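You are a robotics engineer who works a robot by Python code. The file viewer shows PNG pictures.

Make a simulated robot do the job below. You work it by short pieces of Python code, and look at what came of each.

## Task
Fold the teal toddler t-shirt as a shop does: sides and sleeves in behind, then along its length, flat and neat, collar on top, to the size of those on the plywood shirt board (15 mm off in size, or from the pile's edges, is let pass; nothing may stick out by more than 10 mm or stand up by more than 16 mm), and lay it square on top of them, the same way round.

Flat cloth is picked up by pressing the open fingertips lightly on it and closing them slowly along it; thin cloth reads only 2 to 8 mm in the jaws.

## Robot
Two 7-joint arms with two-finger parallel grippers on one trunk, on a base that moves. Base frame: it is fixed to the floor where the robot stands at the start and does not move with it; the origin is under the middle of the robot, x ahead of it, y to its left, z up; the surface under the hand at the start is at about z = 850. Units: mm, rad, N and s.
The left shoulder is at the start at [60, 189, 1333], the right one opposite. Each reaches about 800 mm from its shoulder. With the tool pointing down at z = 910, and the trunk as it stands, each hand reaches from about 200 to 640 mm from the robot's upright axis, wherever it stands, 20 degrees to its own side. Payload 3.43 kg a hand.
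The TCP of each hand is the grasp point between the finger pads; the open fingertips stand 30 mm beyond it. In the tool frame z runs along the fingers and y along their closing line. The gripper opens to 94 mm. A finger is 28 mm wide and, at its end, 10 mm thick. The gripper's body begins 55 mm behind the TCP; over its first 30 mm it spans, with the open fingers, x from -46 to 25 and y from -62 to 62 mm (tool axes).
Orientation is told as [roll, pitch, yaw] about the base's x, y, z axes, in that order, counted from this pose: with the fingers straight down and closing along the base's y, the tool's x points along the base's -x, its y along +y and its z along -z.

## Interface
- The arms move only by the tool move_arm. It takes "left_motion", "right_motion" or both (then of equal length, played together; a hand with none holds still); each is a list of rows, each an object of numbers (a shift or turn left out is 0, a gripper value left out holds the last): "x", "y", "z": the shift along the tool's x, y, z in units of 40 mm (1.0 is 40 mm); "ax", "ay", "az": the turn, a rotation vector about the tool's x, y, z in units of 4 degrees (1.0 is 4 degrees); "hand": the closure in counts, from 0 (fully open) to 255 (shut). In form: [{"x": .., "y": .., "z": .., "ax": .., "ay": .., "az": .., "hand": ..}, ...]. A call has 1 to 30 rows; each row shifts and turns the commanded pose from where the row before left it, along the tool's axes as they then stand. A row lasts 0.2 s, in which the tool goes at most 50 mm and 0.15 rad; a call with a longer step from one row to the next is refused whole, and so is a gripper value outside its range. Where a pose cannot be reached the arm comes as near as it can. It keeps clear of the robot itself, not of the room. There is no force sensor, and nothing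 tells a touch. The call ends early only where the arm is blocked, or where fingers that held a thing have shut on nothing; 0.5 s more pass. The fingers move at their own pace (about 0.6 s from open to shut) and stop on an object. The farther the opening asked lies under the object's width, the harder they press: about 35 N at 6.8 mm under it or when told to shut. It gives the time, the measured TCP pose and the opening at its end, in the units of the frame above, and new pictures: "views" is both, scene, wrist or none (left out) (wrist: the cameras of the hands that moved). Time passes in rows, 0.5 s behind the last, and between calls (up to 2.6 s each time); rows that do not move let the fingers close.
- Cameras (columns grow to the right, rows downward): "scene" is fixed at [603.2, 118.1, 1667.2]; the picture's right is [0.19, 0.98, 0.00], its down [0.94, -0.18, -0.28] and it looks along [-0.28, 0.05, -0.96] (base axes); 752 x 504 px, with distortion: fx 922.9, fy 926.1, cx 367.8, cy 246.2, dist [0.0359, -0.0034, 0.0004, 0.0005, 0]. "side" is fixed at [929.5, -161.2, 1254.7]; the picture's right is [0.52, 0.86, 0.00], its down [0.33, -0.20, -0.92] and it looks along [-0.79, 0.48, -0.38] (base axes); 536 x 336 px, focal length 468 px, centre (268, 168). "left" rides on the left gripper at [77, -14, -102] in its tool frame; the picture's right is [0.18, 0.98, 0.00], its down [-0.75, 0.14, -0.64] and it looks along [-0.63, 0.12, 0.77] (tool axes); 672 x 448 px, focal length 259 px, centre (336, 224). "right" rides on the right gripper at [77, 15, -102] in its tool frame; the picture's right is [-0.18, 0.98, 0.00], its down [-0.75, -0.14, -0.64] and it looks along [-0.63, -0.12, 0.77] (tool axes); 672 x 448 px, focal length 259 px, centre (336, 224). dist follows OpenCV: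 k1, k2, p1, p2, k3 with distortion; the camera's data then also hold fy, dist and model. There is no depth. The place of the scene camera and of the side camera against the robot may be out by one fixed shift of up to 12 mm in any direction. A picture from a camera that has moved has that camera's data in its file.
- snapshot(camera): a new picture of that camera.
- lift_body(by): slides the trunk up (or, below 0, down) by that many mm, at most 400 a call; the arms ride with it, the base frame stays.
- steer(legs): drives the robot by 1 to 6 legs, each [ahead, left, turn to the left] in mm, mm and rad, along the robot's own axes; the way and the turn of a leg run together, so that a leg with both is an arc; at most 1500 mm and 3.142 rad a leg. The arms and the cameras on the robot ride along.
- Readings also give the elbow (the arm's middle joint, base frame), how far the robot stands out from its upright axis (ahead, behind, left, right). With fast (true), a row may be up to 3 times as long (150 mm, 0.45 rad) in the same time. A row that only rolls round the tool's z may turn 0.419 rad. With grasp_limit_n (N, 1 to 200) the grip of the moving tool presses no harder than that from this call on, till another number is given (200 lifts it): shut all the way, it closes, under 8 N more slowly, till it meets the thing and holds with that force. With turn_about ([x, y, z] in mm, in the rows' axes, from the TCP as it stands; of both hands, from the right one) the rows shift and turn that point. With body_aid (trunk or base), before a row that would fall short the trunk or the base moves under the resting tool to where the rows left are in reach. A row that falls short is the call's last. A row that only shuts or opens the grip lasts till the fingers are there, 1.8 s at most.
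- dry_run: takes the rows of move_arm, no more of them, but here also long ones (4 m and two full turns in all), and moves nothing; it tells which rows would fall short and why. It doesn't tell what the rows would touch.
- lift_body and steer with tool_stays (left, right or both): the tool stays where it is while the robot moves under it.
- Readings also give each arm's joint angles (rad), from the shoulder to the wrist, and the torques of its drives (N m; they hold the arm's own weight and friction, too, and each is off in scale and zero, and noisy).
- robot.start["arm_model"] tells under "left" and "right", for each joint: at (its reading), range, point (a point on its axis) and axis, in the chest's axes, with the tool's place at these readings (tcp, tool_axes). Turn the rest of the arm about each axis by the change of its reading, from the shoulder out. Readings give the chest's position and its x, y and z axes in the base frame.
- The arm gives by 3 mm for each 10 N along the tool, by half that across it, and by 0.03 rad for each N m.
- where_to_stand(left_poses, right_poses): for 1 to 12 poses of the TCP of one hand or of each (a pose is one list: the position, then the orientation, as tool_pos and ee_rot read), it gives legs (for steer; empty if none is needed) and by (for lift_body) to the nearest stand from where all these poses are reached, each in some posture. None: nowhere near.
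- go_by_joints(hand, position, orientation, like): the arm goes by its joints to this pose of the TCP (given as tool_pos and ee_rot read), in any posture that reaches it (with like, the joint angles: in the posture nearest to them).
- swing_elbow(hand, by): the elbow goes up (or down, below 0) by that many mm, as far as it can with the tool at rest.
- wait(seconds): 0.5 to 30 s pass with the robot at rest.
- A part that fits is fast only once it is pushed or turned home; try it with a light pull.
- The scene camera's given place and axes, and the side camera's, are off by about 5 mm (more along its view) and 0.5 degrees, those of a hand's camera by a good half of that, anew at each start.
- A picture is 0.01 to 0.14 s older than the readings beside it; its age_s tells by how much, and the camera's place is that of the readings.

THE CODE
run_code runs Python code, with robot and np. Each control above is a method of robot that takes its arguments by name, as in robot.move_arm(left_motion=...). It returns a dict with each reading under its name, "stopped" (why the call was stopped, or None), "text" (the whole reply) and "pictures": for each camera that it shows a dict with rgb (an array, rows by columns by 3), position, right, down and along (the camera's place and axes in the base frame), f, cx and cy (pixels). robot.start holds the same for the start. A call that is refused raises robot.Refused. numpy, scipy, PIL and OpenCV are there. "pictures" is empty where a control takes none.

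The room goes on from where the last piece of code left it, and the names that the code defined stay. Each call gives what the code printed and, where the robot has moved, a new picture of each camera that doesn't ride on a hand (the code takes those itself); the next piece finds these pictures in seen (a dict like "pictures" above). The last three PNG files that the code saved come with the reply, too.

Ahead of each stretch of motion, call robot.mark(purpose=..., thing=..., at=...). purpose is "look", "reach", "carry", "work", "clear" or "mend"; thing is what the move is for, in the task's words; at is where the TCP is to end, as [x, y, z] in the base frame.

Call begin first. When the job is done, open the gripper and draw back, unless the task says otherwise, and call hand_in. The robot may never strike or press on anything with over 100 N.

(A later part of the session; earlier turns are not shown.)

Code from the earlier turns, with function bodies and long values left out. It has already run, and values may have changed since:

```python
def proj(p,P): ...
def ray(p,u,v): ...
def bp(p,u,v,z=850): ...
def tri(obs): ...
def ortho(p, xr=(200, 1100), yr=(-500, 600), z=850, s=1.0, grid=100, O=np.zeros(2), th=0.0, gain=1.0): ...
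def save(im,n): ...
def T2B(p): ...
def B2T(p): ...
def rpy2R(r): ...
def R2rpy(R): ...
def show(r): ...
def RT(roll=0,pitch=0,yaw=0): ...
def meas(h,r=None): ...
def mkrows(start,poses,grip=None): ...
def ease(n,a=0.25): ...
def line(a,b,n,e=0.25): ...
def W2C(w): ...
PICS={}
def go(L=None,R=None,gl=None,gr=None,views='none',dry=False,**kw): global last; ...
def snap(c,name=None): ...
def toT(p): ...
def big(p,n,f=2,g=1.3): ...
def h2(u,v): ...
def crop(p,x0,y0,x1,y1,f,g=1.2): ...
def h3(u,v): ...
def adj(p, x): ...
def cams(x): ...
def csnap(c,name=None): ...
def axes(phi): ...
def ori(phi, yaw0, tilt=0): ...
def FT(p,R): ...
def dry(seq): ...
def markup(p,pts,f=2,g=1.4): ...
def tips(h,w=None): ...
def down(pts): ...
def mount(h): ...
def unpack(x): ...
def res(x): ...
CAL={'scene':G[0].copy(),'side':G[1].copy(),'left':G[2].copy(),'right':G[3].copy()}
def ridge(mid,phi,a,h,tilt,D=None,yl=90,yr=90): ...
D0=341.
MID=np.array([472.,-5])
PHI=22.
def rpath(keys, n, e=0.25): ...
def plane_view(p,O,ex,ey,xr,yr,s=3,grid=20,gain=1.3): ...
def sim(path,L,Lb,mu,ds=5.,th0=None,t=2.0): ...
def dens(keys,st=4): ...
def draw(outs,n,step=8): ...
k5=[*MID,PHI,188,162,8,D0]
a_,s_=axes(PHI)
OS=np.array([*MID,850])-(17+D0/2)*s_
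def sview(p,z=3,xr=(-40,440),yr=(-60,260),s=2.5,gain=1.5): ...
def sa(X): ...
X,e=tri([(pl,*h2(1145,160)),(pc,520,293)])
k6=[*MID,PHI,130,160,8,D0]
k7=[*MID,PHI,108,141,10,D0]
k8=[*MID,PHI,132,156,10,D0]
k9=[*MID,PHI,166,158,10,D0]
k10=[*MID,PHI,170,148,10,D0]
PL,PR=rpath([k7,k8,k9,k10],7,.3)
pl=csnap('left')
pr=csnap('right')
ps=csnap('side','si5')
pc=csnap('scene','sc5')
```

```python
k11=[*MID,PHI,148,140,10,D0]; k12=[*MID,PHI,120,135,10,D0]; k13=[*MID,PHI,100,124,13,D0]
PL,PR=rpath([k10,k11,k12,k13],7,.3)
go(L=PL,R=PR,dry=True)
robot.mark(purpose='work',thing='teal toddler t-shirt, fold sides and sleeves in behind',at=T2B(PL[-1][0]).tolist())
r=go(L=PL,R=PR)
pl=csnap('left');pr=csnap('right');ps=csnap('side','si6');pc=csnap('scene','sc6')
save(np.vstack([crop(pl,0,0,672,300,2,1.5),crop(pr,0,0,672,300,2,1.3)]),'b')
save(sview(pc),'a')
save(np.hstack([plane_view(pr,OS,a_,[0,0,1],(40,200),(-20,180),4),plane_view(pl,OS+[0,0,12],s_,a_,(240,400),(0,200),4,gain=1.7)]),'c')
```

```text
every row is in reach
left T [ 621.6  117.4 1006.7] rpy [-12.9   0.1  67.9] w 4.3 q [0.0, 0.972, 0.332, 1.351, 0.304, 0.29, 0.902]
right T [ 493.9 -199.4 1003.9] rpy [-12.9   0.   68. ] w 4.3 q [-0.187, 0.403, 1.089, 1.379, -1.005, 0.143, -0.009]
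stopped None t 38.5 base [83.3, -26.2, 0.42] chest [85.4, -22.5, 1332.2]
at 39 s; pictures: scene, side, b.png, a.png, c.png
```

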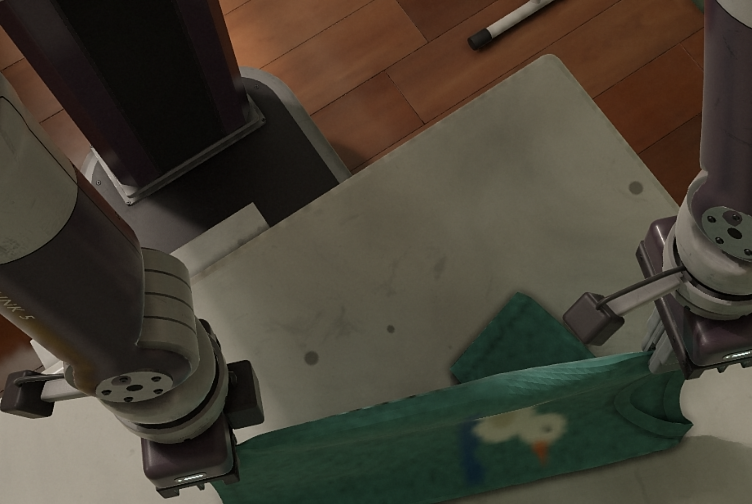

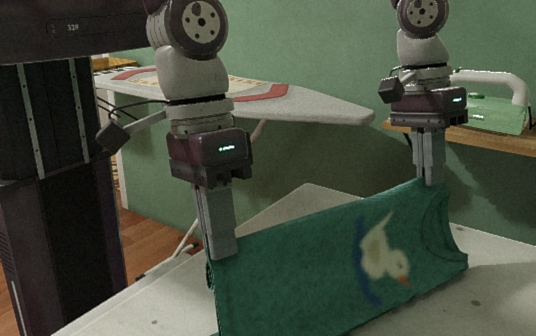

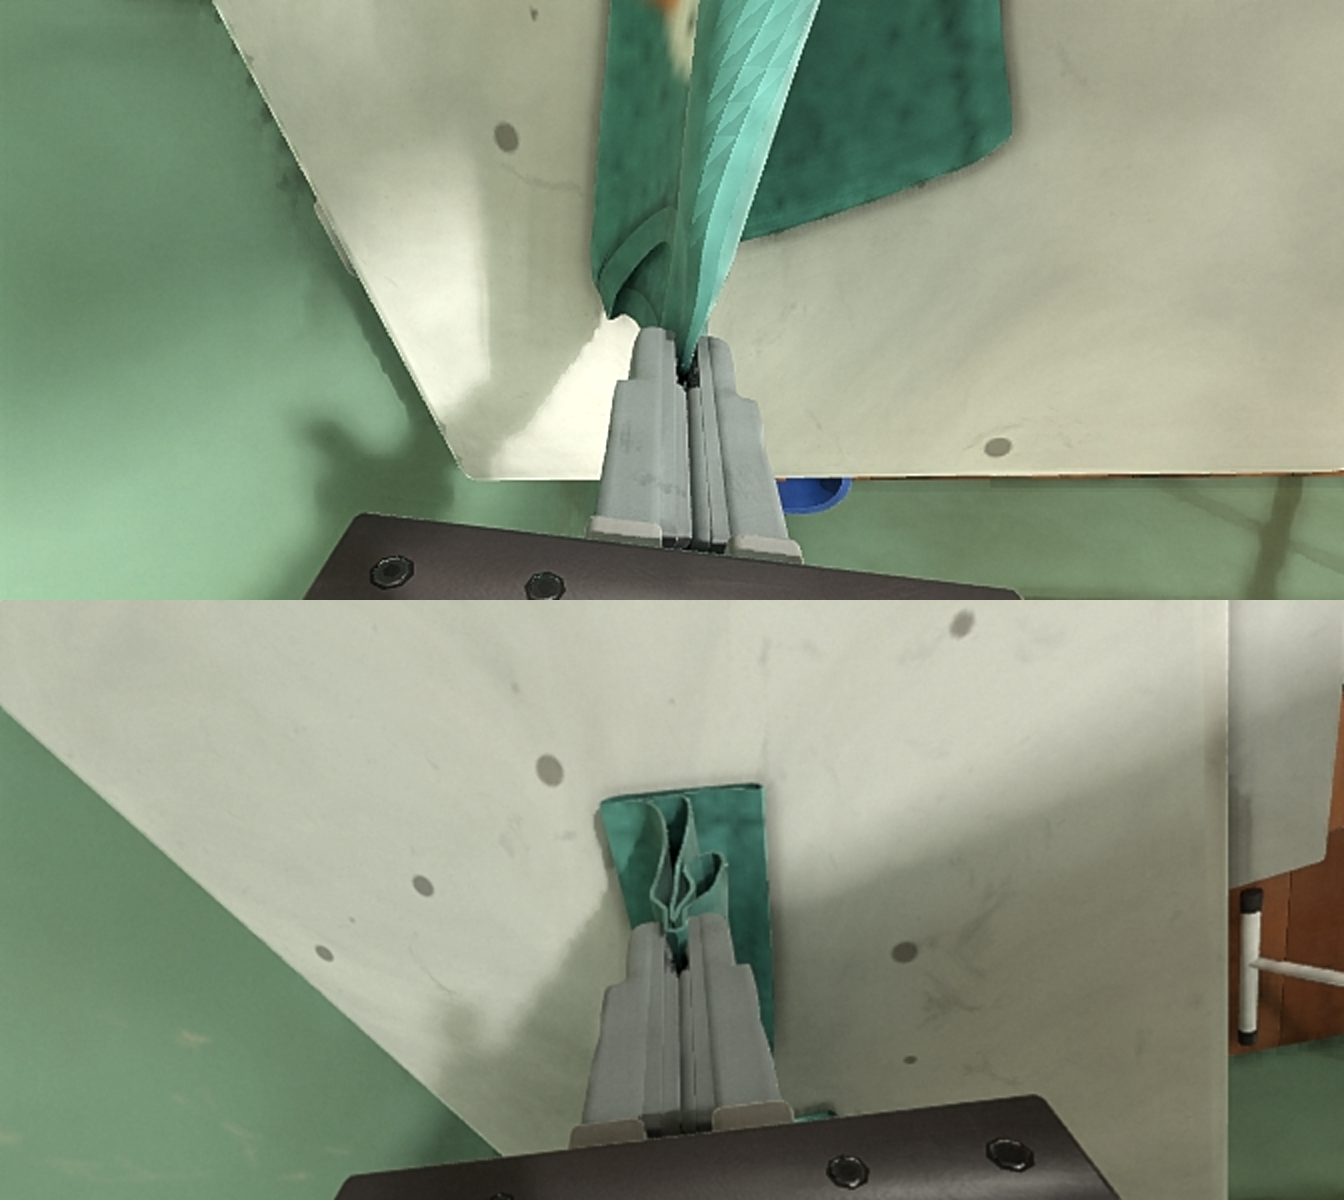

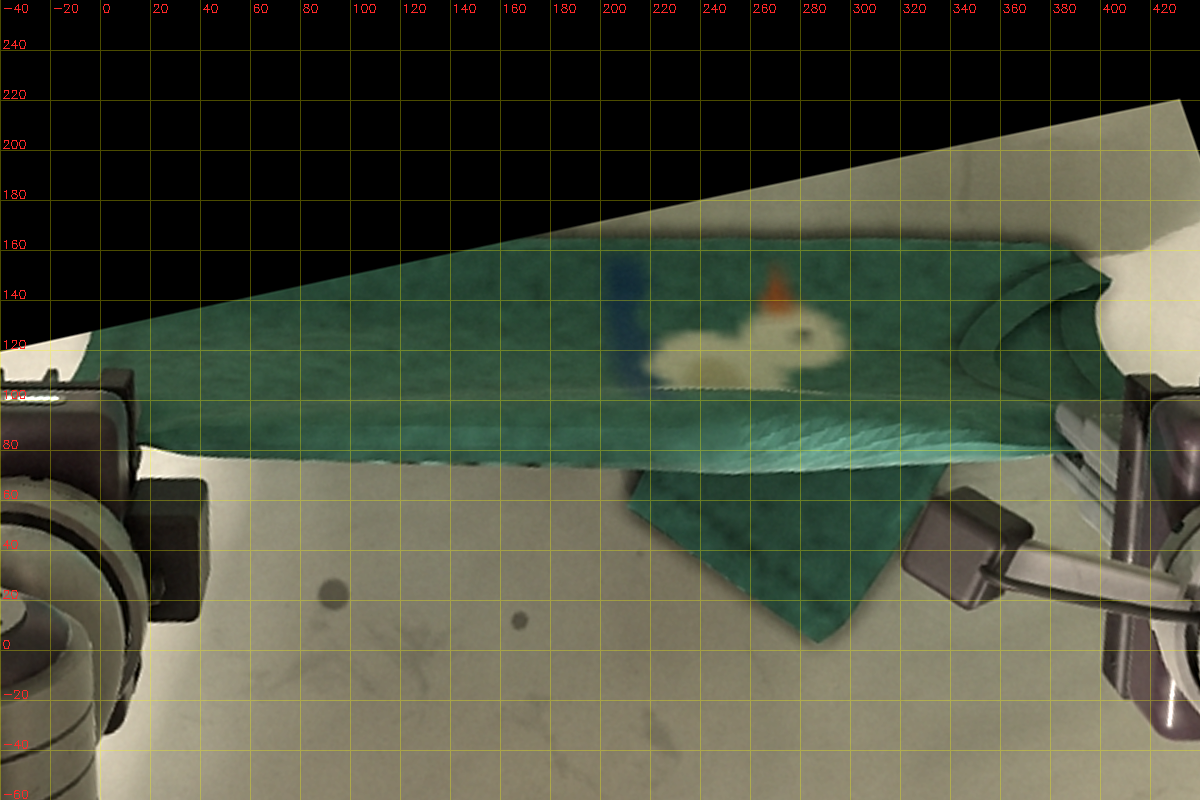

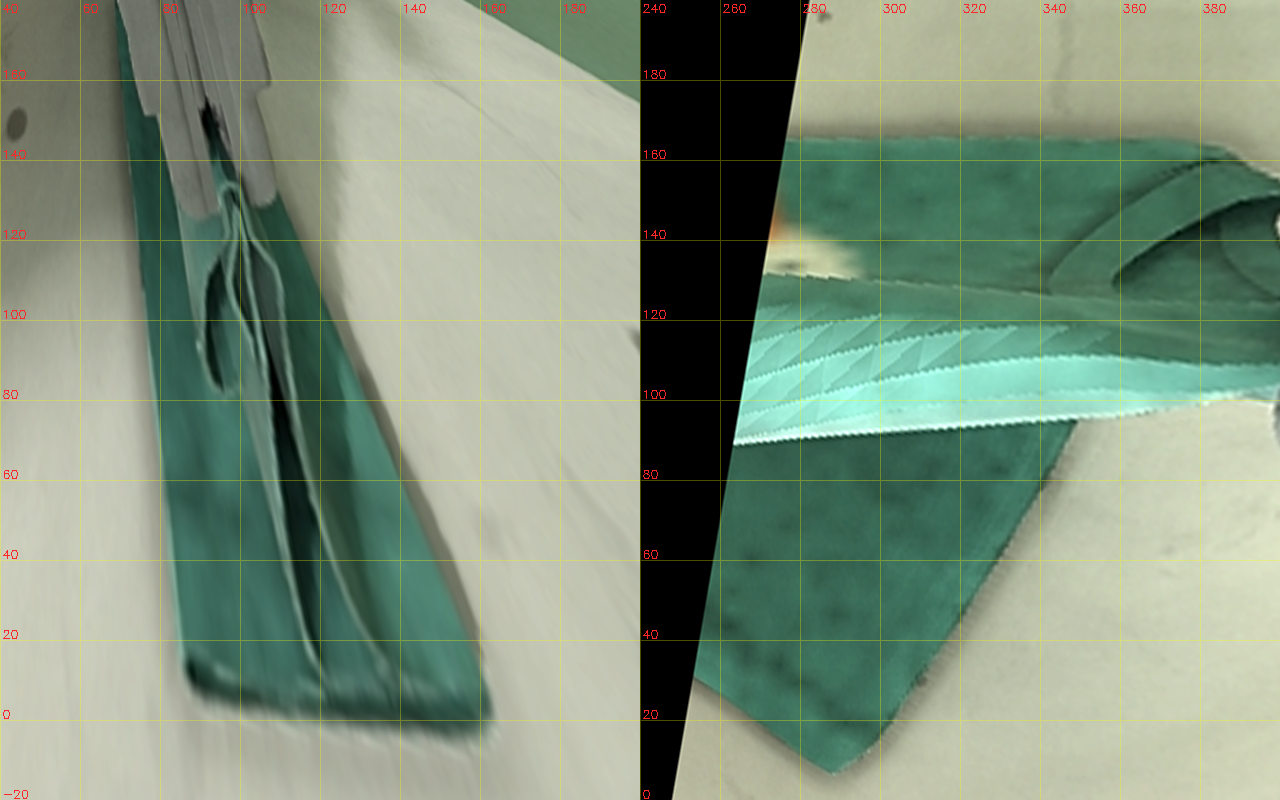

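```python
k14=[*MID,PHI,77,82,24,D0]; k15=[*MID,PHI,54,56,32,D0]; k16=[*MID,PHI,16,14,36,D0]
PL,PR=rpath([k13,k14,k15,k16],11,.25)
rr=go(L=PL,R=PR,dry=True)
assert rr['every row is in reach']
robot.mark(purpose='work',thing='teal toddler t-shirt, fold sides and sleeves in behind',at=T2B(PL[-1][0]).tolist())
r=go(L=PL,R=PR)
pl=csnap('left');pr=csnap('right');ps=csnap('side','si7');pc=csnap('scene','sc7')
save(np.vstack([crop(pl,0,0,672,300,2,1.5),crop(pr,0,0,672,300,2,1.3)]),'b')
save(sview(pc,8),'a')
save(np.vstack([plane_view(pr,OS,a_,[0,0,1],(-30,190),(-20,60),6),crop(ps,180,220,510,336,4,1.6)]),'c')
```

```text
every row is in reach
Traceback (most recent call last):
  File "code25", line 5, in <module>
    assert rr['every row is in reach']
           ~~^^^^^^^^^^^^^^^^^^^^^^^^^
AssertionError
at 39 s; pictures: scene, side
```

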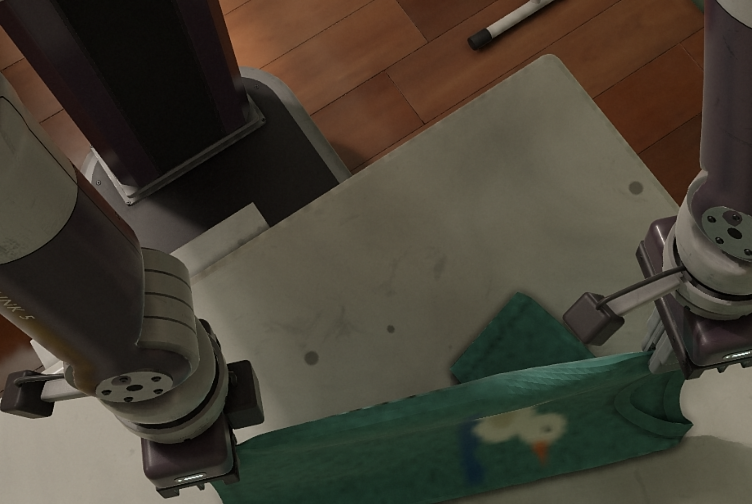

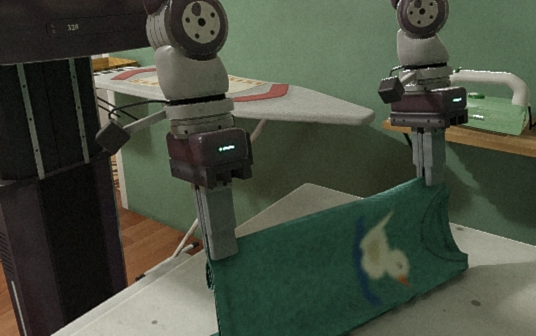

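```python
def ok(**k):
    rr=go(dry=True,**k); assert rr['text'].strip().startswith('every row is in reach')
ok(L=PL,R=PR)
robot.mark(purpose='work',thing='teal toddler t-shirt, fold sides and sleeves in behind',at=T2B(PL[-1][0]).tolist())
r=go(L=PL,R=PR)
pl=csnap('left');pr=csnap('right');ps=csnap('side','si7');pc=csnap('scene','sc7')
save(np.vstack([crop(pl,0,0,672,300,2,1.5),crop(pr,0,0,672,300,2,1.3)]),'b')
save(sview(pc,8),'a')
save(np.vstack([plane_view(pr,OS,a_,[0,0,1],(-30,190),(-20,60),6),crop(ps,180,220,510,336,4,1.6)]),'c')
```

```text
every row is in reach
left T [533.4 152.8 891.9] rpy [-35.9  -0.2  68. ] w 4.3 q [0.209, 0.728, 1.667, 0.445, 2.178, 0.408, -1.152]
right T [ 405.6 -162.9  888.8] rpy [-35.9   0.   67.9] w 4.1 q [-0.642, 0.702, 1.499, 1.075, -2.253, 0.705, 1.749]
stopped None t 42.2 base [83.3, -26.2, 0.42] chest [83.7, -22.4, 1328.1]
at 42 s; pictures: scene, side, b.png, a.png, c.png
```

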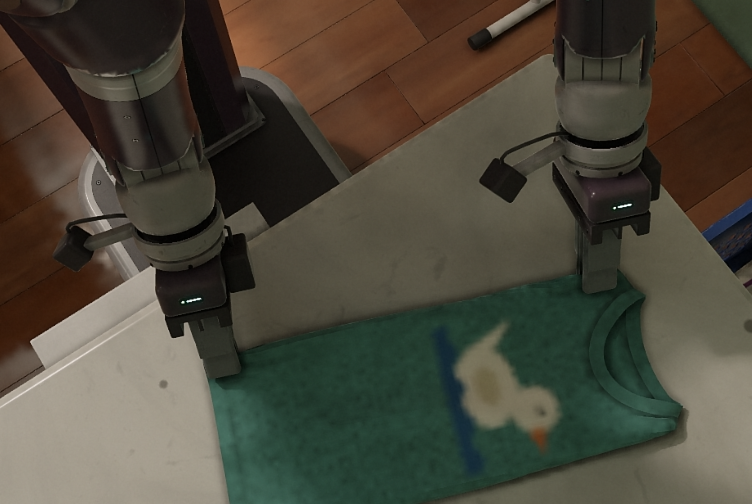

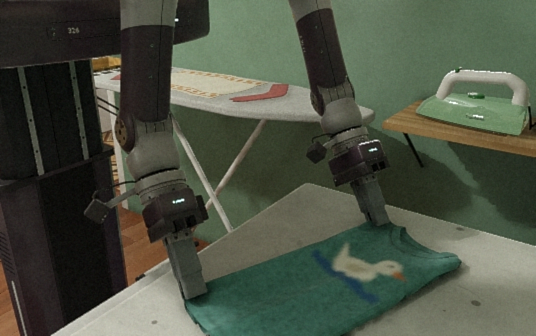

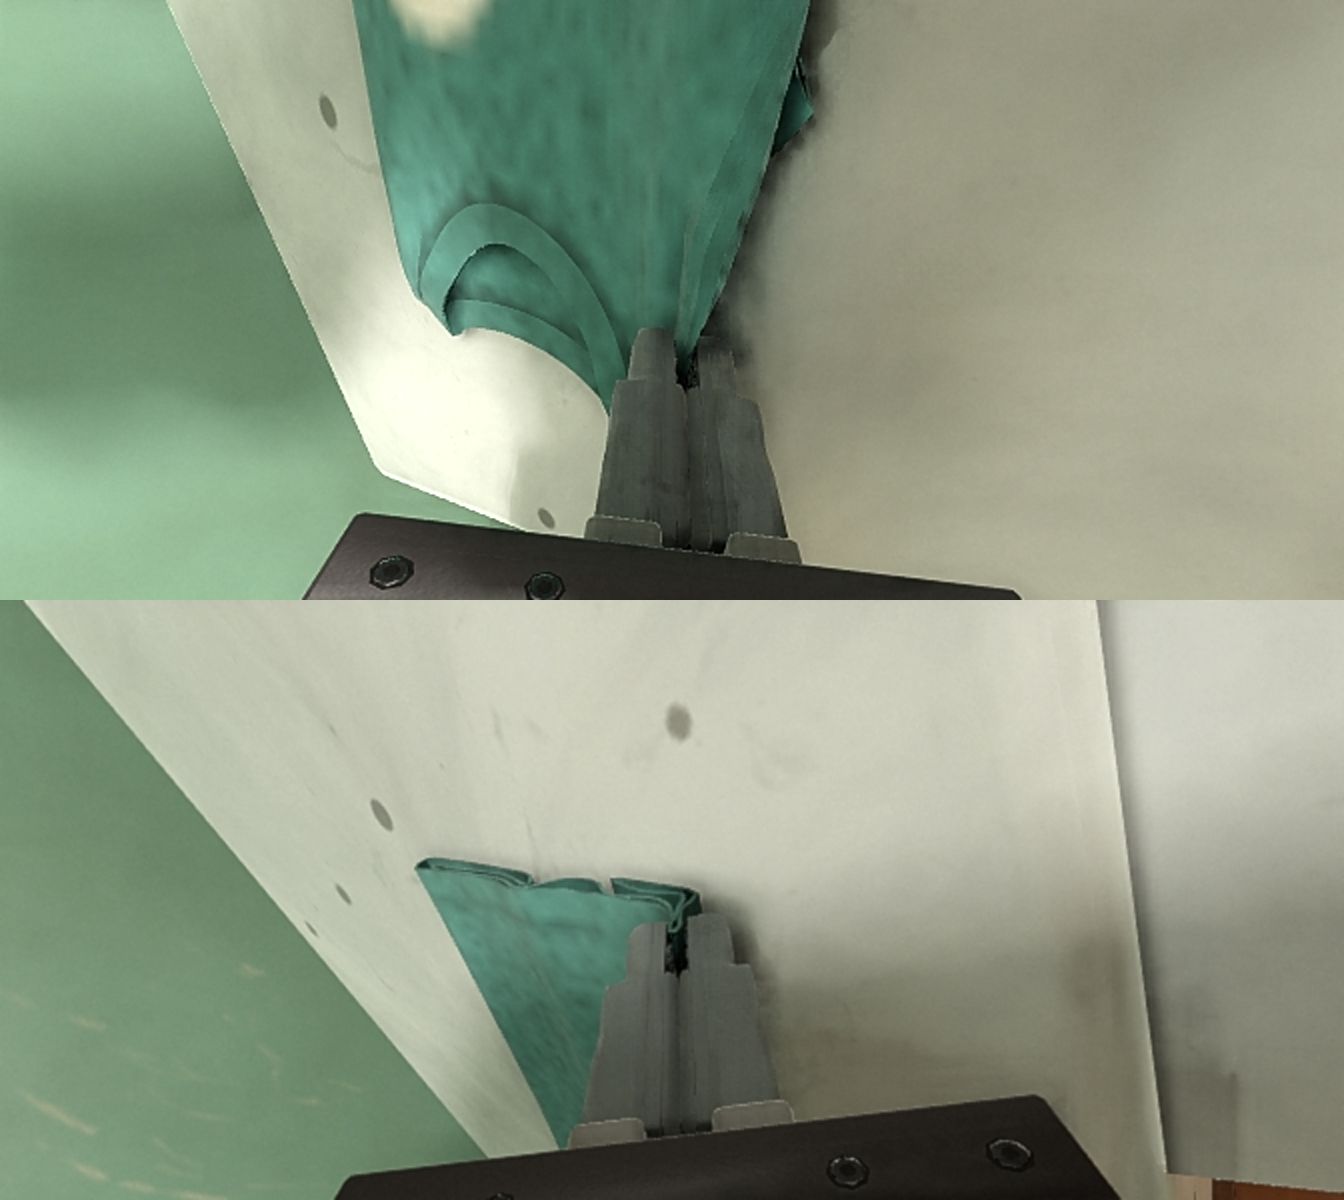

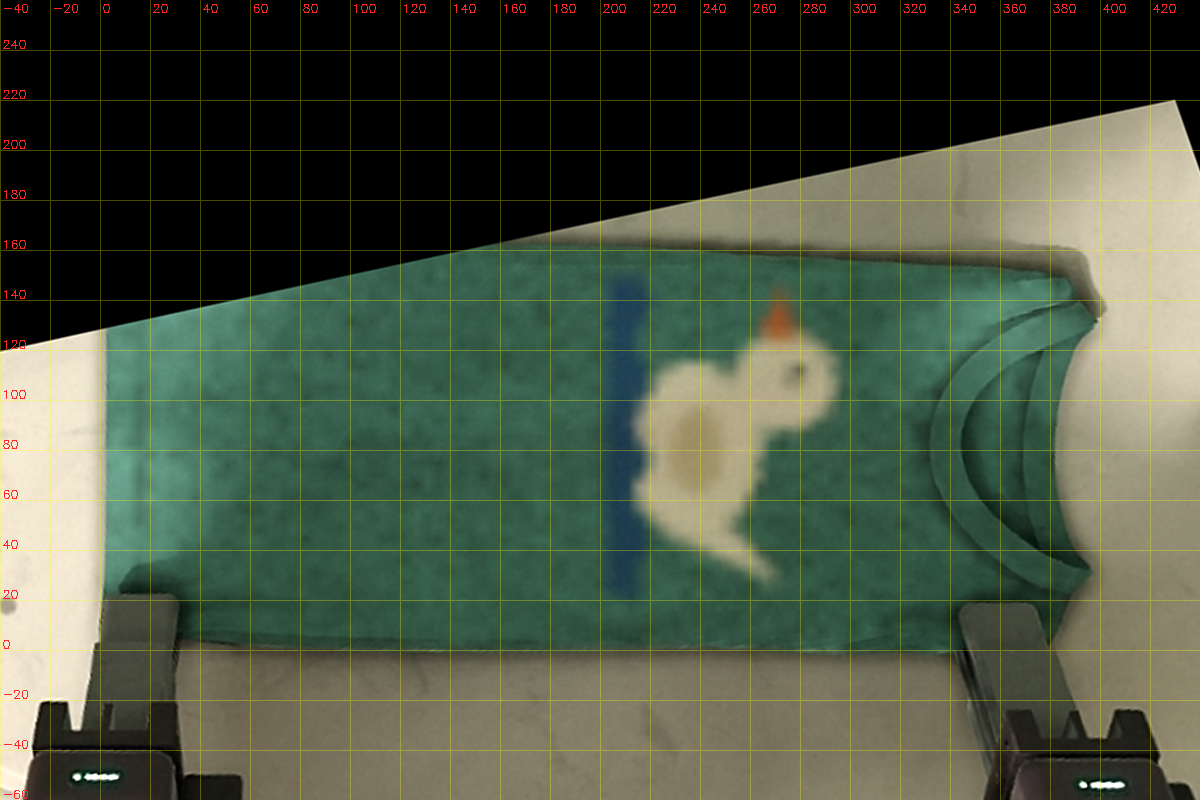

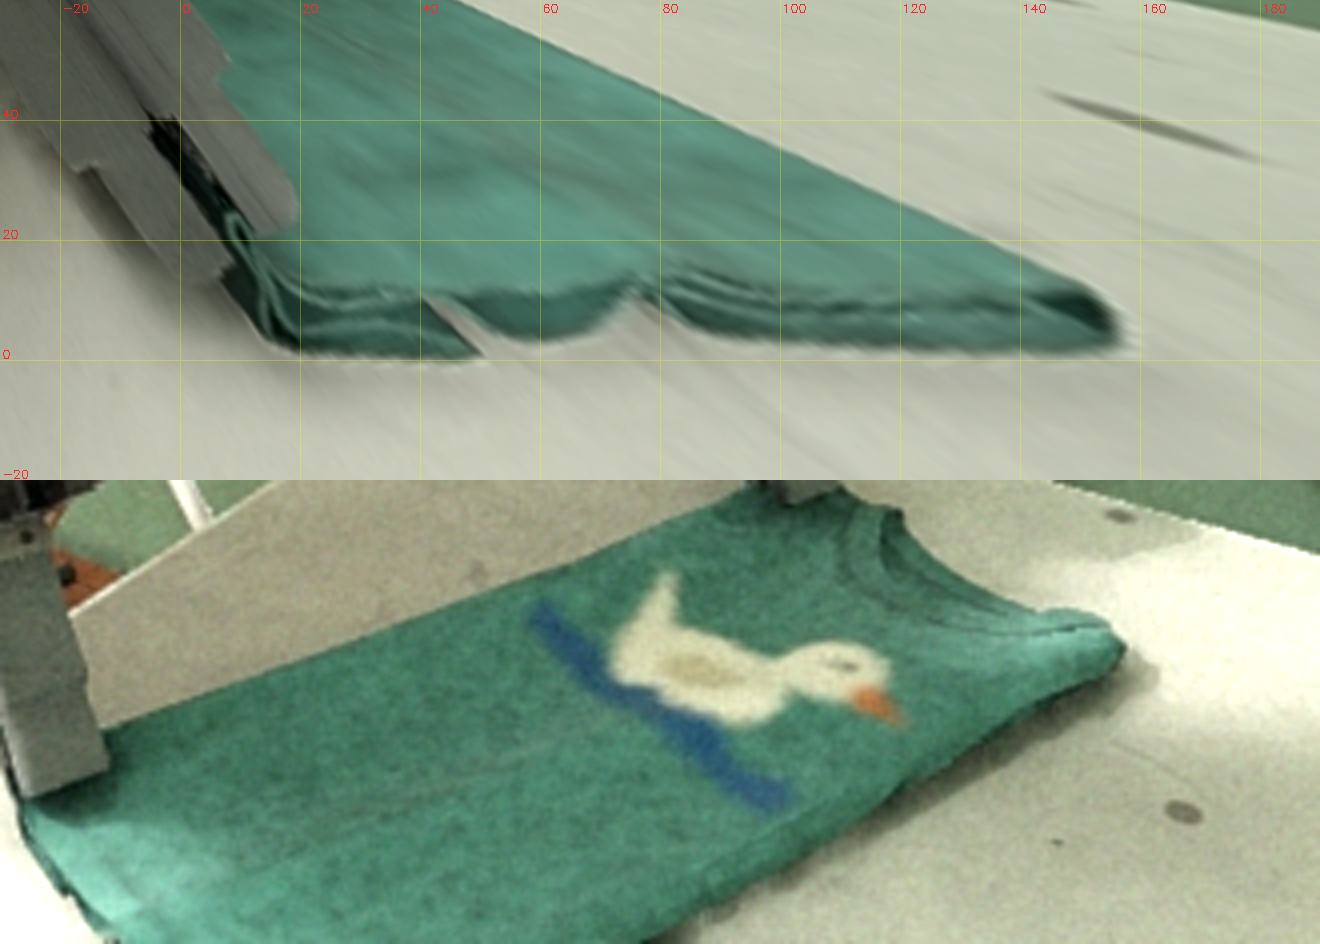

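```python
print('sleeve tip',sa(bp(pl,*h2(813,112),853)))
keys=[(16,14,36,0),(19,16.5,36,14),(22,19,36,22),(20,20,36,22),(8,21,36,22),(-8,26,36,26),(-22,40,33,34),(-30,60,28,42),(-30,80,22,48),(-26,92,18,48)]
seq=[ridge(MID,PHI,a,h,t) for a,h,t,w in keys[1:]]; g=[W2C(k[3]) for k in keys[1:]]
PL=[x[0] for x in seq];PR=[x[1] for x in seq]
ok(L=PL,R=PR)
robot.mark(purpose='clear',thing='teal toddler t-shirt',at=T2B(PL[-1][0]).tolist())
r=go(L=PL,R=PR,gl=g,gr=g)
pl=csnap('left','L8');pr=csnap('right','R8');ps=csnap('side','si8');pc=csnap('scene','sc8')
save(np.vstack([crop(pl,0,0,672,300,2,1.5),crop(pr,0,0,672,300,2,1.3)]),'b')
save(sview(pc,8),'a')
save(crop(ps,170,200,490,336,5,1.6),'c')
```

```text
sleeve tip [288.3   2.5   3. ]
every row is in reach
left T [502.5 165.3 974. ] rpy [-18.3  -0.2  68.2] w 47.6 q [0.169, 0.459, 1.199, 1.26, 1.895, 0.171, -0.859]
right T [ 375.5 -151.2  971.5] rpy [-18.   -0.1  68.1] w 48.4 q [-0.55, 0.236, 1.417, 1.511, -2.271, 0.33, 1.635]
stopped None t 44.5 base [83.3, -26.2, 0.42] chest [84.7, -22.6, 1331.6]
at 45 s; pictures: scene, side, b.png, a.png, c.png
```

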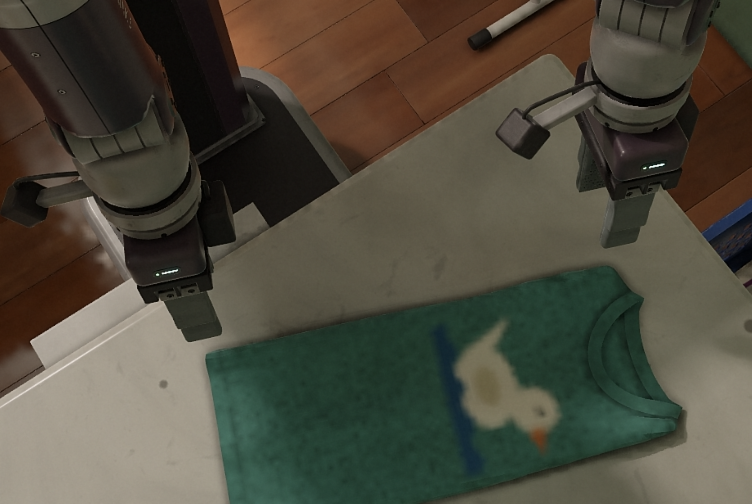

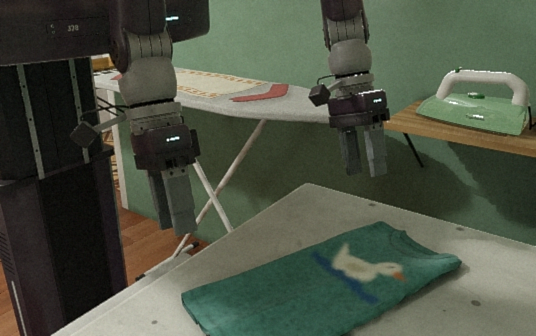

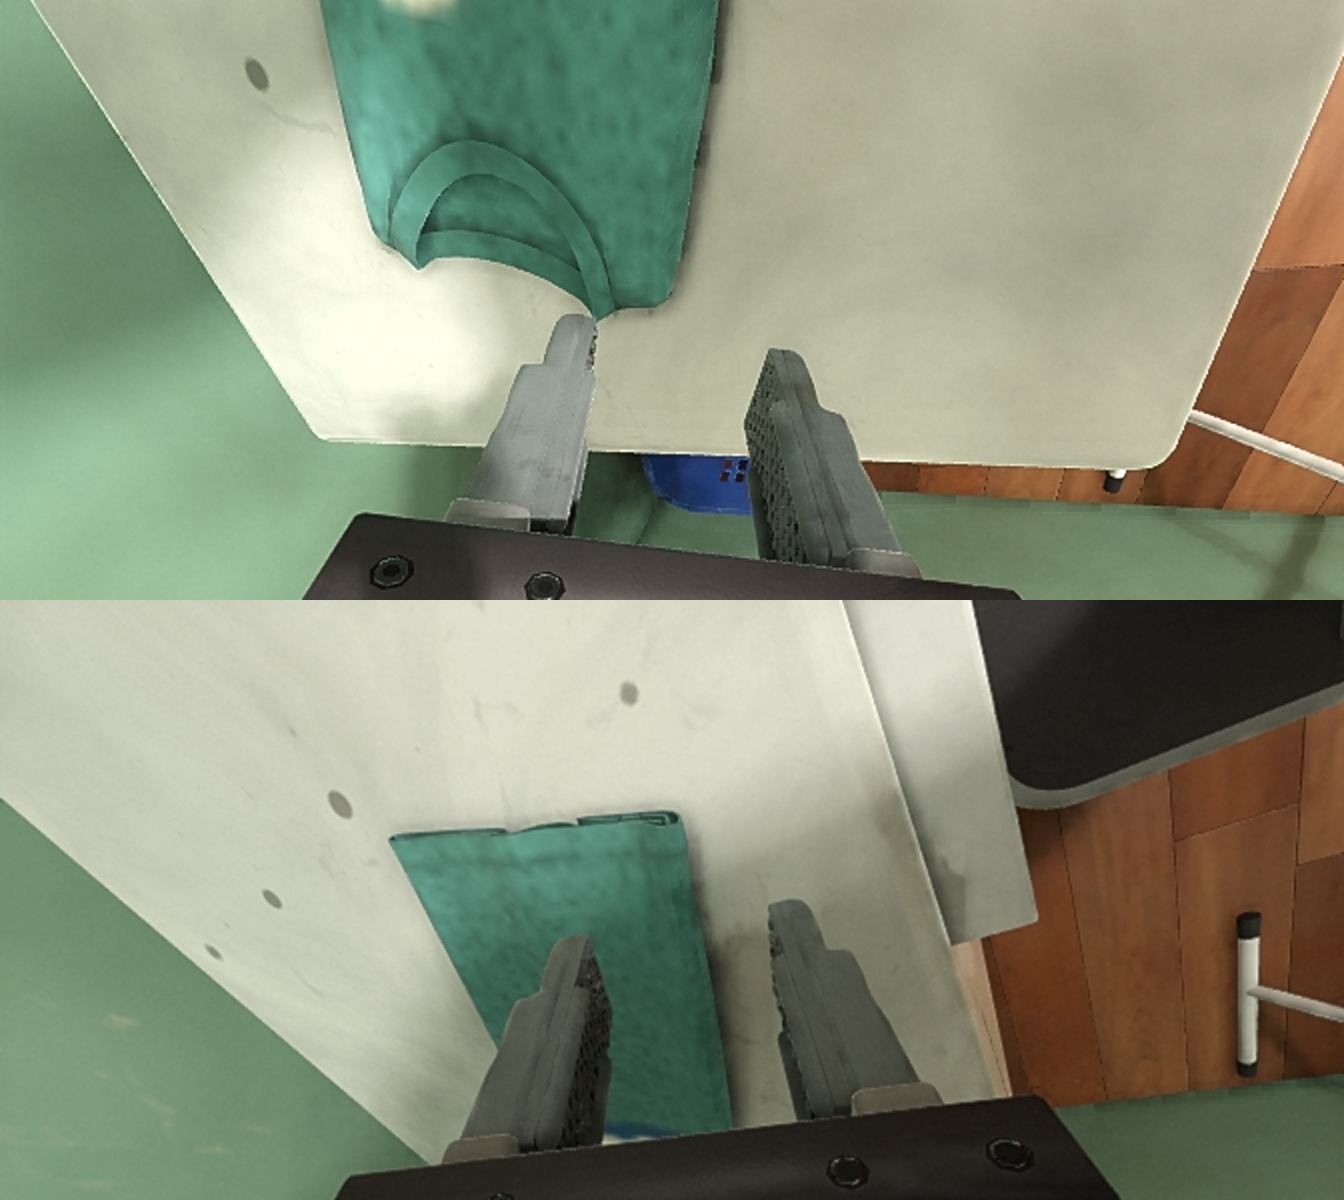

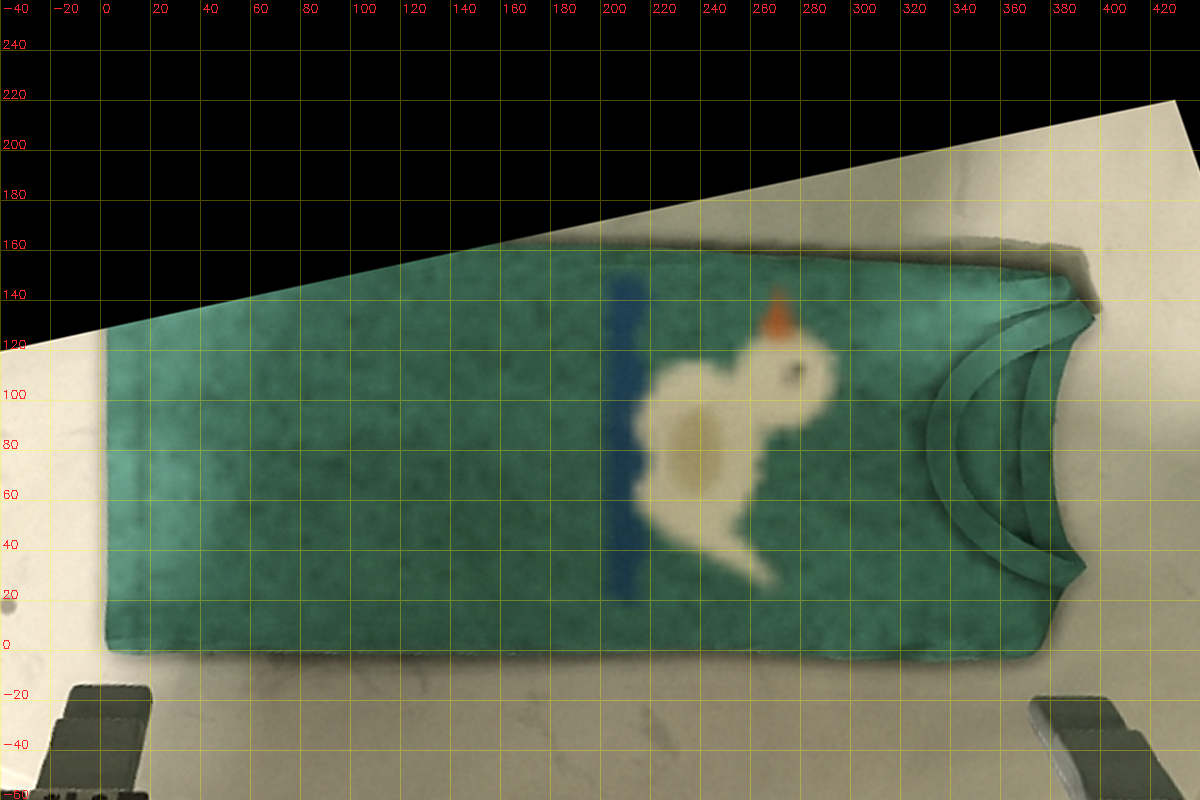

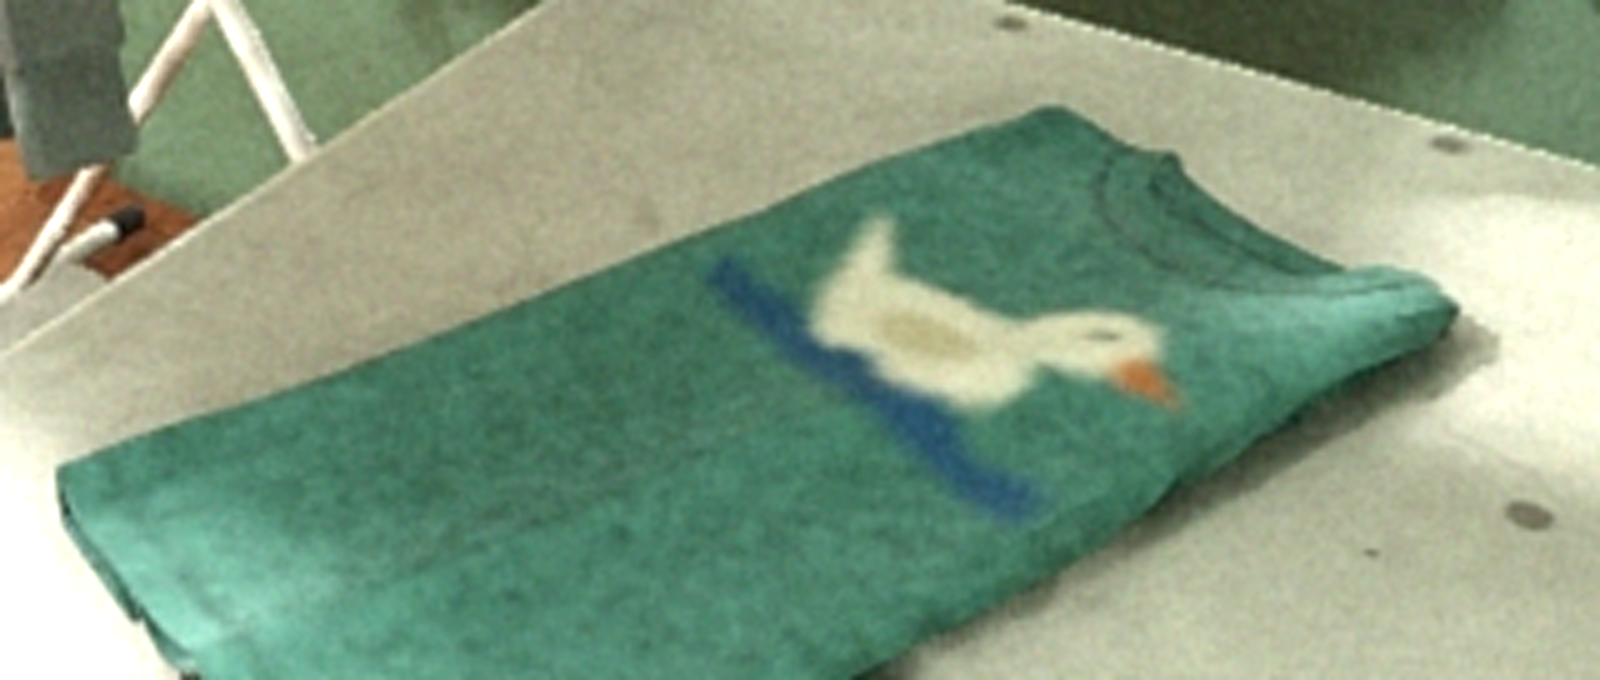

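```python
def sc_px(s,a,z=8): return proj(pc,OS+s*s_+a*a_+[0,0,z])
def c5(u,v): return 170+(u+.5)/5-.5,200+(v+.5)/5-.5
for nm,S,Lp,Sd in [('far tip',(398,132.5),(419,268),None),('near tip',(394.5,33),(597,321),(1168,152)),('far shoulder',(386,148),(383,243),(1458,310)),('eye',(279,112),None,(1110,334)),('beak',(271,146),None,(1185,410)),('tail',(270,26),None,(882,214)),('bar near',(210,19),None,(718,262)),('bar far',(210,149),None,(1028,508)),('neck front',(330,82),(474,140),None)]:
    o=[(pc,*sc_px(*S))]
    if Lp: o.append((pl,*h2(*Lp)))
    if Sd: o.append((ps,*c5(*Sd)))
    X,e=tri(o); print(nm,sa(X),e)
for uv in [(390,238),(680,212),(497,450),(730,520)]: print(uv,sa(bp(pr,*h2(*uv),856)))
save(np.hstack([crop(pc,580,250,720,460,5,1.9),crop(pl,160,40,370,180,5,1.7)[:700].repeat(1,0).take(range(700),0).copy()[:700].__array__().astype(np.uint8).copy().repeat(1,0)[:700].tolist() and np.pad(crop(pl,160,40,370,180,5,1.7),((0,350),(0,0),(0,0)))]),'a')
```

```text
far tip [397.6 132.4  11. ] [array([ 0.6, -0.4]), array([-0.1, -0.7])]
near tip [394.6  33.1   5.9] [array([-0.5,  0.6]), array([ 2.8, -2.2]), array([ 1.9, -1.2])]
far shoulder [386.7 148.8  11.4] [array([2.3, 0.3]), array([ 2. , -3.5]), array([ 0.8, -1.3])]
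eye [276.3 112.6  20.8] [array([-0.3, -0.2]), array([0.1, 0. ])]
beak [269.  146.3  18.6] [array([0.1, 0. ]), array([-0.1,  0. ])]
tail [267.5  27.4  18.8] [array([-0.6, -0.4]), array([0.3, 0. ])]
bar near [208.5  20.6  18.3] [array([-0.4, -0.2]), array([0.2, 0. ])]
bar far [209.1 148.8  13.5] [array([-0.4, -0.3]), array([0.2, 0. ])]
neck front [326.4  84.   28.3] [array([ 1.9, -0.5]), array([ 0.2, -2.4])]
(390, 238) [  0.  155.5   6. ]
(680, 212) [ 0.3 -0.5  6. ]
(497, 450) [143.7 158.    6. ]
(730, 520) [187.8  -1.    6. ]
at 45 s; pictures: a.png
```

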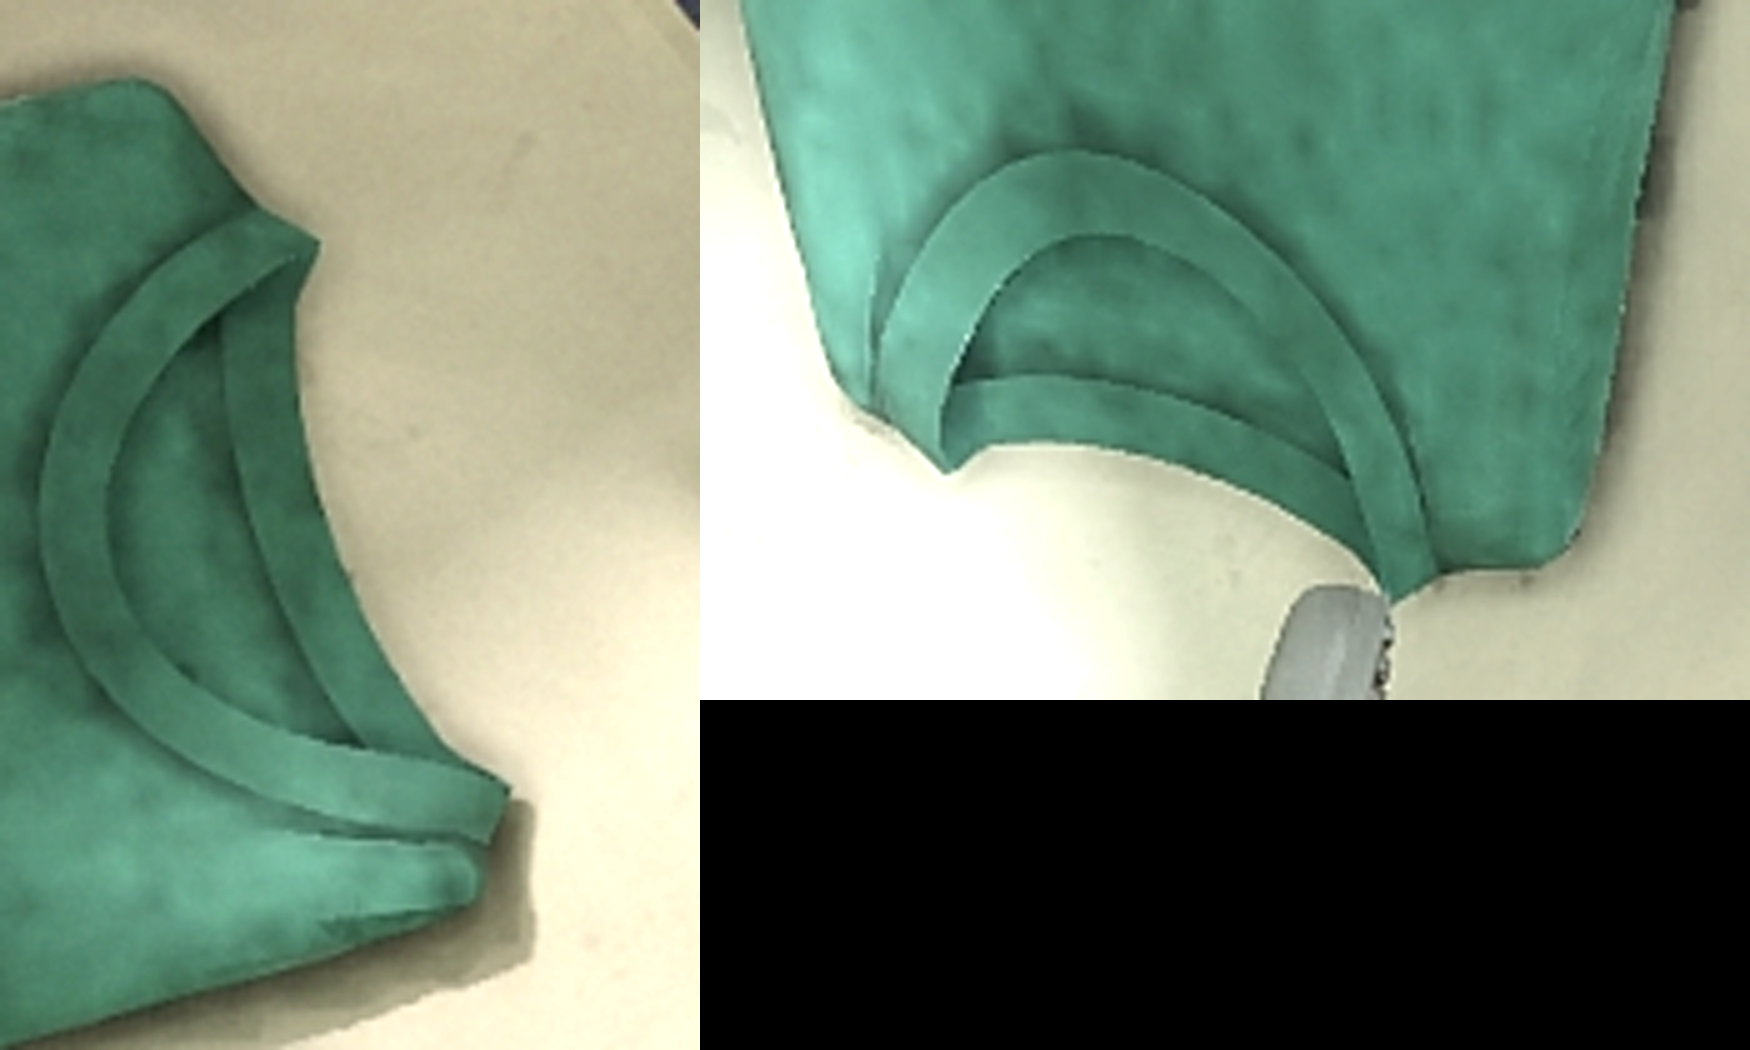

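```python
cR0,cR2,cR1=[adj(PICS[k],CAL['right']) for k in('R0','R2','R1')]
save(np.hstack([ortho(cR0,(-300,700),(-1500,0),z=0,s=.6,gain=1.8),ortho(cR2,(-300,700),(-1500,0),z=0,s=.6,gain=1.8)]),'a')
save(np.hstack([crop(cR0,0,130,260,448,3,1.7),np.pad(crop(cR2,0,0,260,300,3,1.5),((0,54),(0,0),(0,0)))]),'b')
for z in (850,600,300,0): print(z,[bp(cR2,*h2(*q),z) for q in [(165,106),(168,79),(28,110),(410,125),(300,100),(350,106)]])
print([bp(cR0,*h2(*q),z) for q in [(137,425),(170,482),(372,355)] for z in(0,300,500)])
```

```text
850 [array([ 357.2, -771.6,  850. ]), array([ 345.7, -761. ,  850. ]), array([ 344.2, -856.4,  850. ]), array([ 392.1, -629.6,  850. ]), array([ 368.8, -689.1,  850. ]), array([ 376.8, -661. ,  850. ])]
600 [array([ 306.9, -982.3,  600. ]), array([ 287.4, -964.3,  600. ]), array([  284.9, -1125.5,   600. ]), array([ 365.9, -742.4,  600. ]), array([ 326.5, -842.9,  600. ]), array([ 340.1, -795.4,  600. ])]
300 [array([  246.5, -1235.1,   300. ]), array([  217.5, -1208.2,   300. ]), array([  213.8, -1448.4,   300. ]), array([ 334.3, -877.7,  300. ]), array([  275.8, -1027.5,   300. ]), array([ 295.9, -956.7,  300. ])]
0 [array([  186.1, -1487.9,     0. ]), array([  147.6, -1452.2,     0. ]), array([  142.6, -1771.3,     0. ]), array([  302.8, -1013. ,     0. ]), array([  225., -1212.,     0.]), array([  251.8, -1118. ,     0. ])]
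[array([  113. , -1944.1,     0. ]), array([  144.8, -1490.8,   300. ]), array([  166. , -1188.7,   500. ]), array([  276.3, -2113.2,     0. ]), array([  267.3, -1617.7,   300. ]), array([  261.3, -1287.3,   500. ]), array([  358.6, -1173. ,     0. ]), array([ 329. , -912.4,  300. ]), array([ 309.3, -738.7,  500. ])]
at 45 s; pictures: a.png, b.png
```

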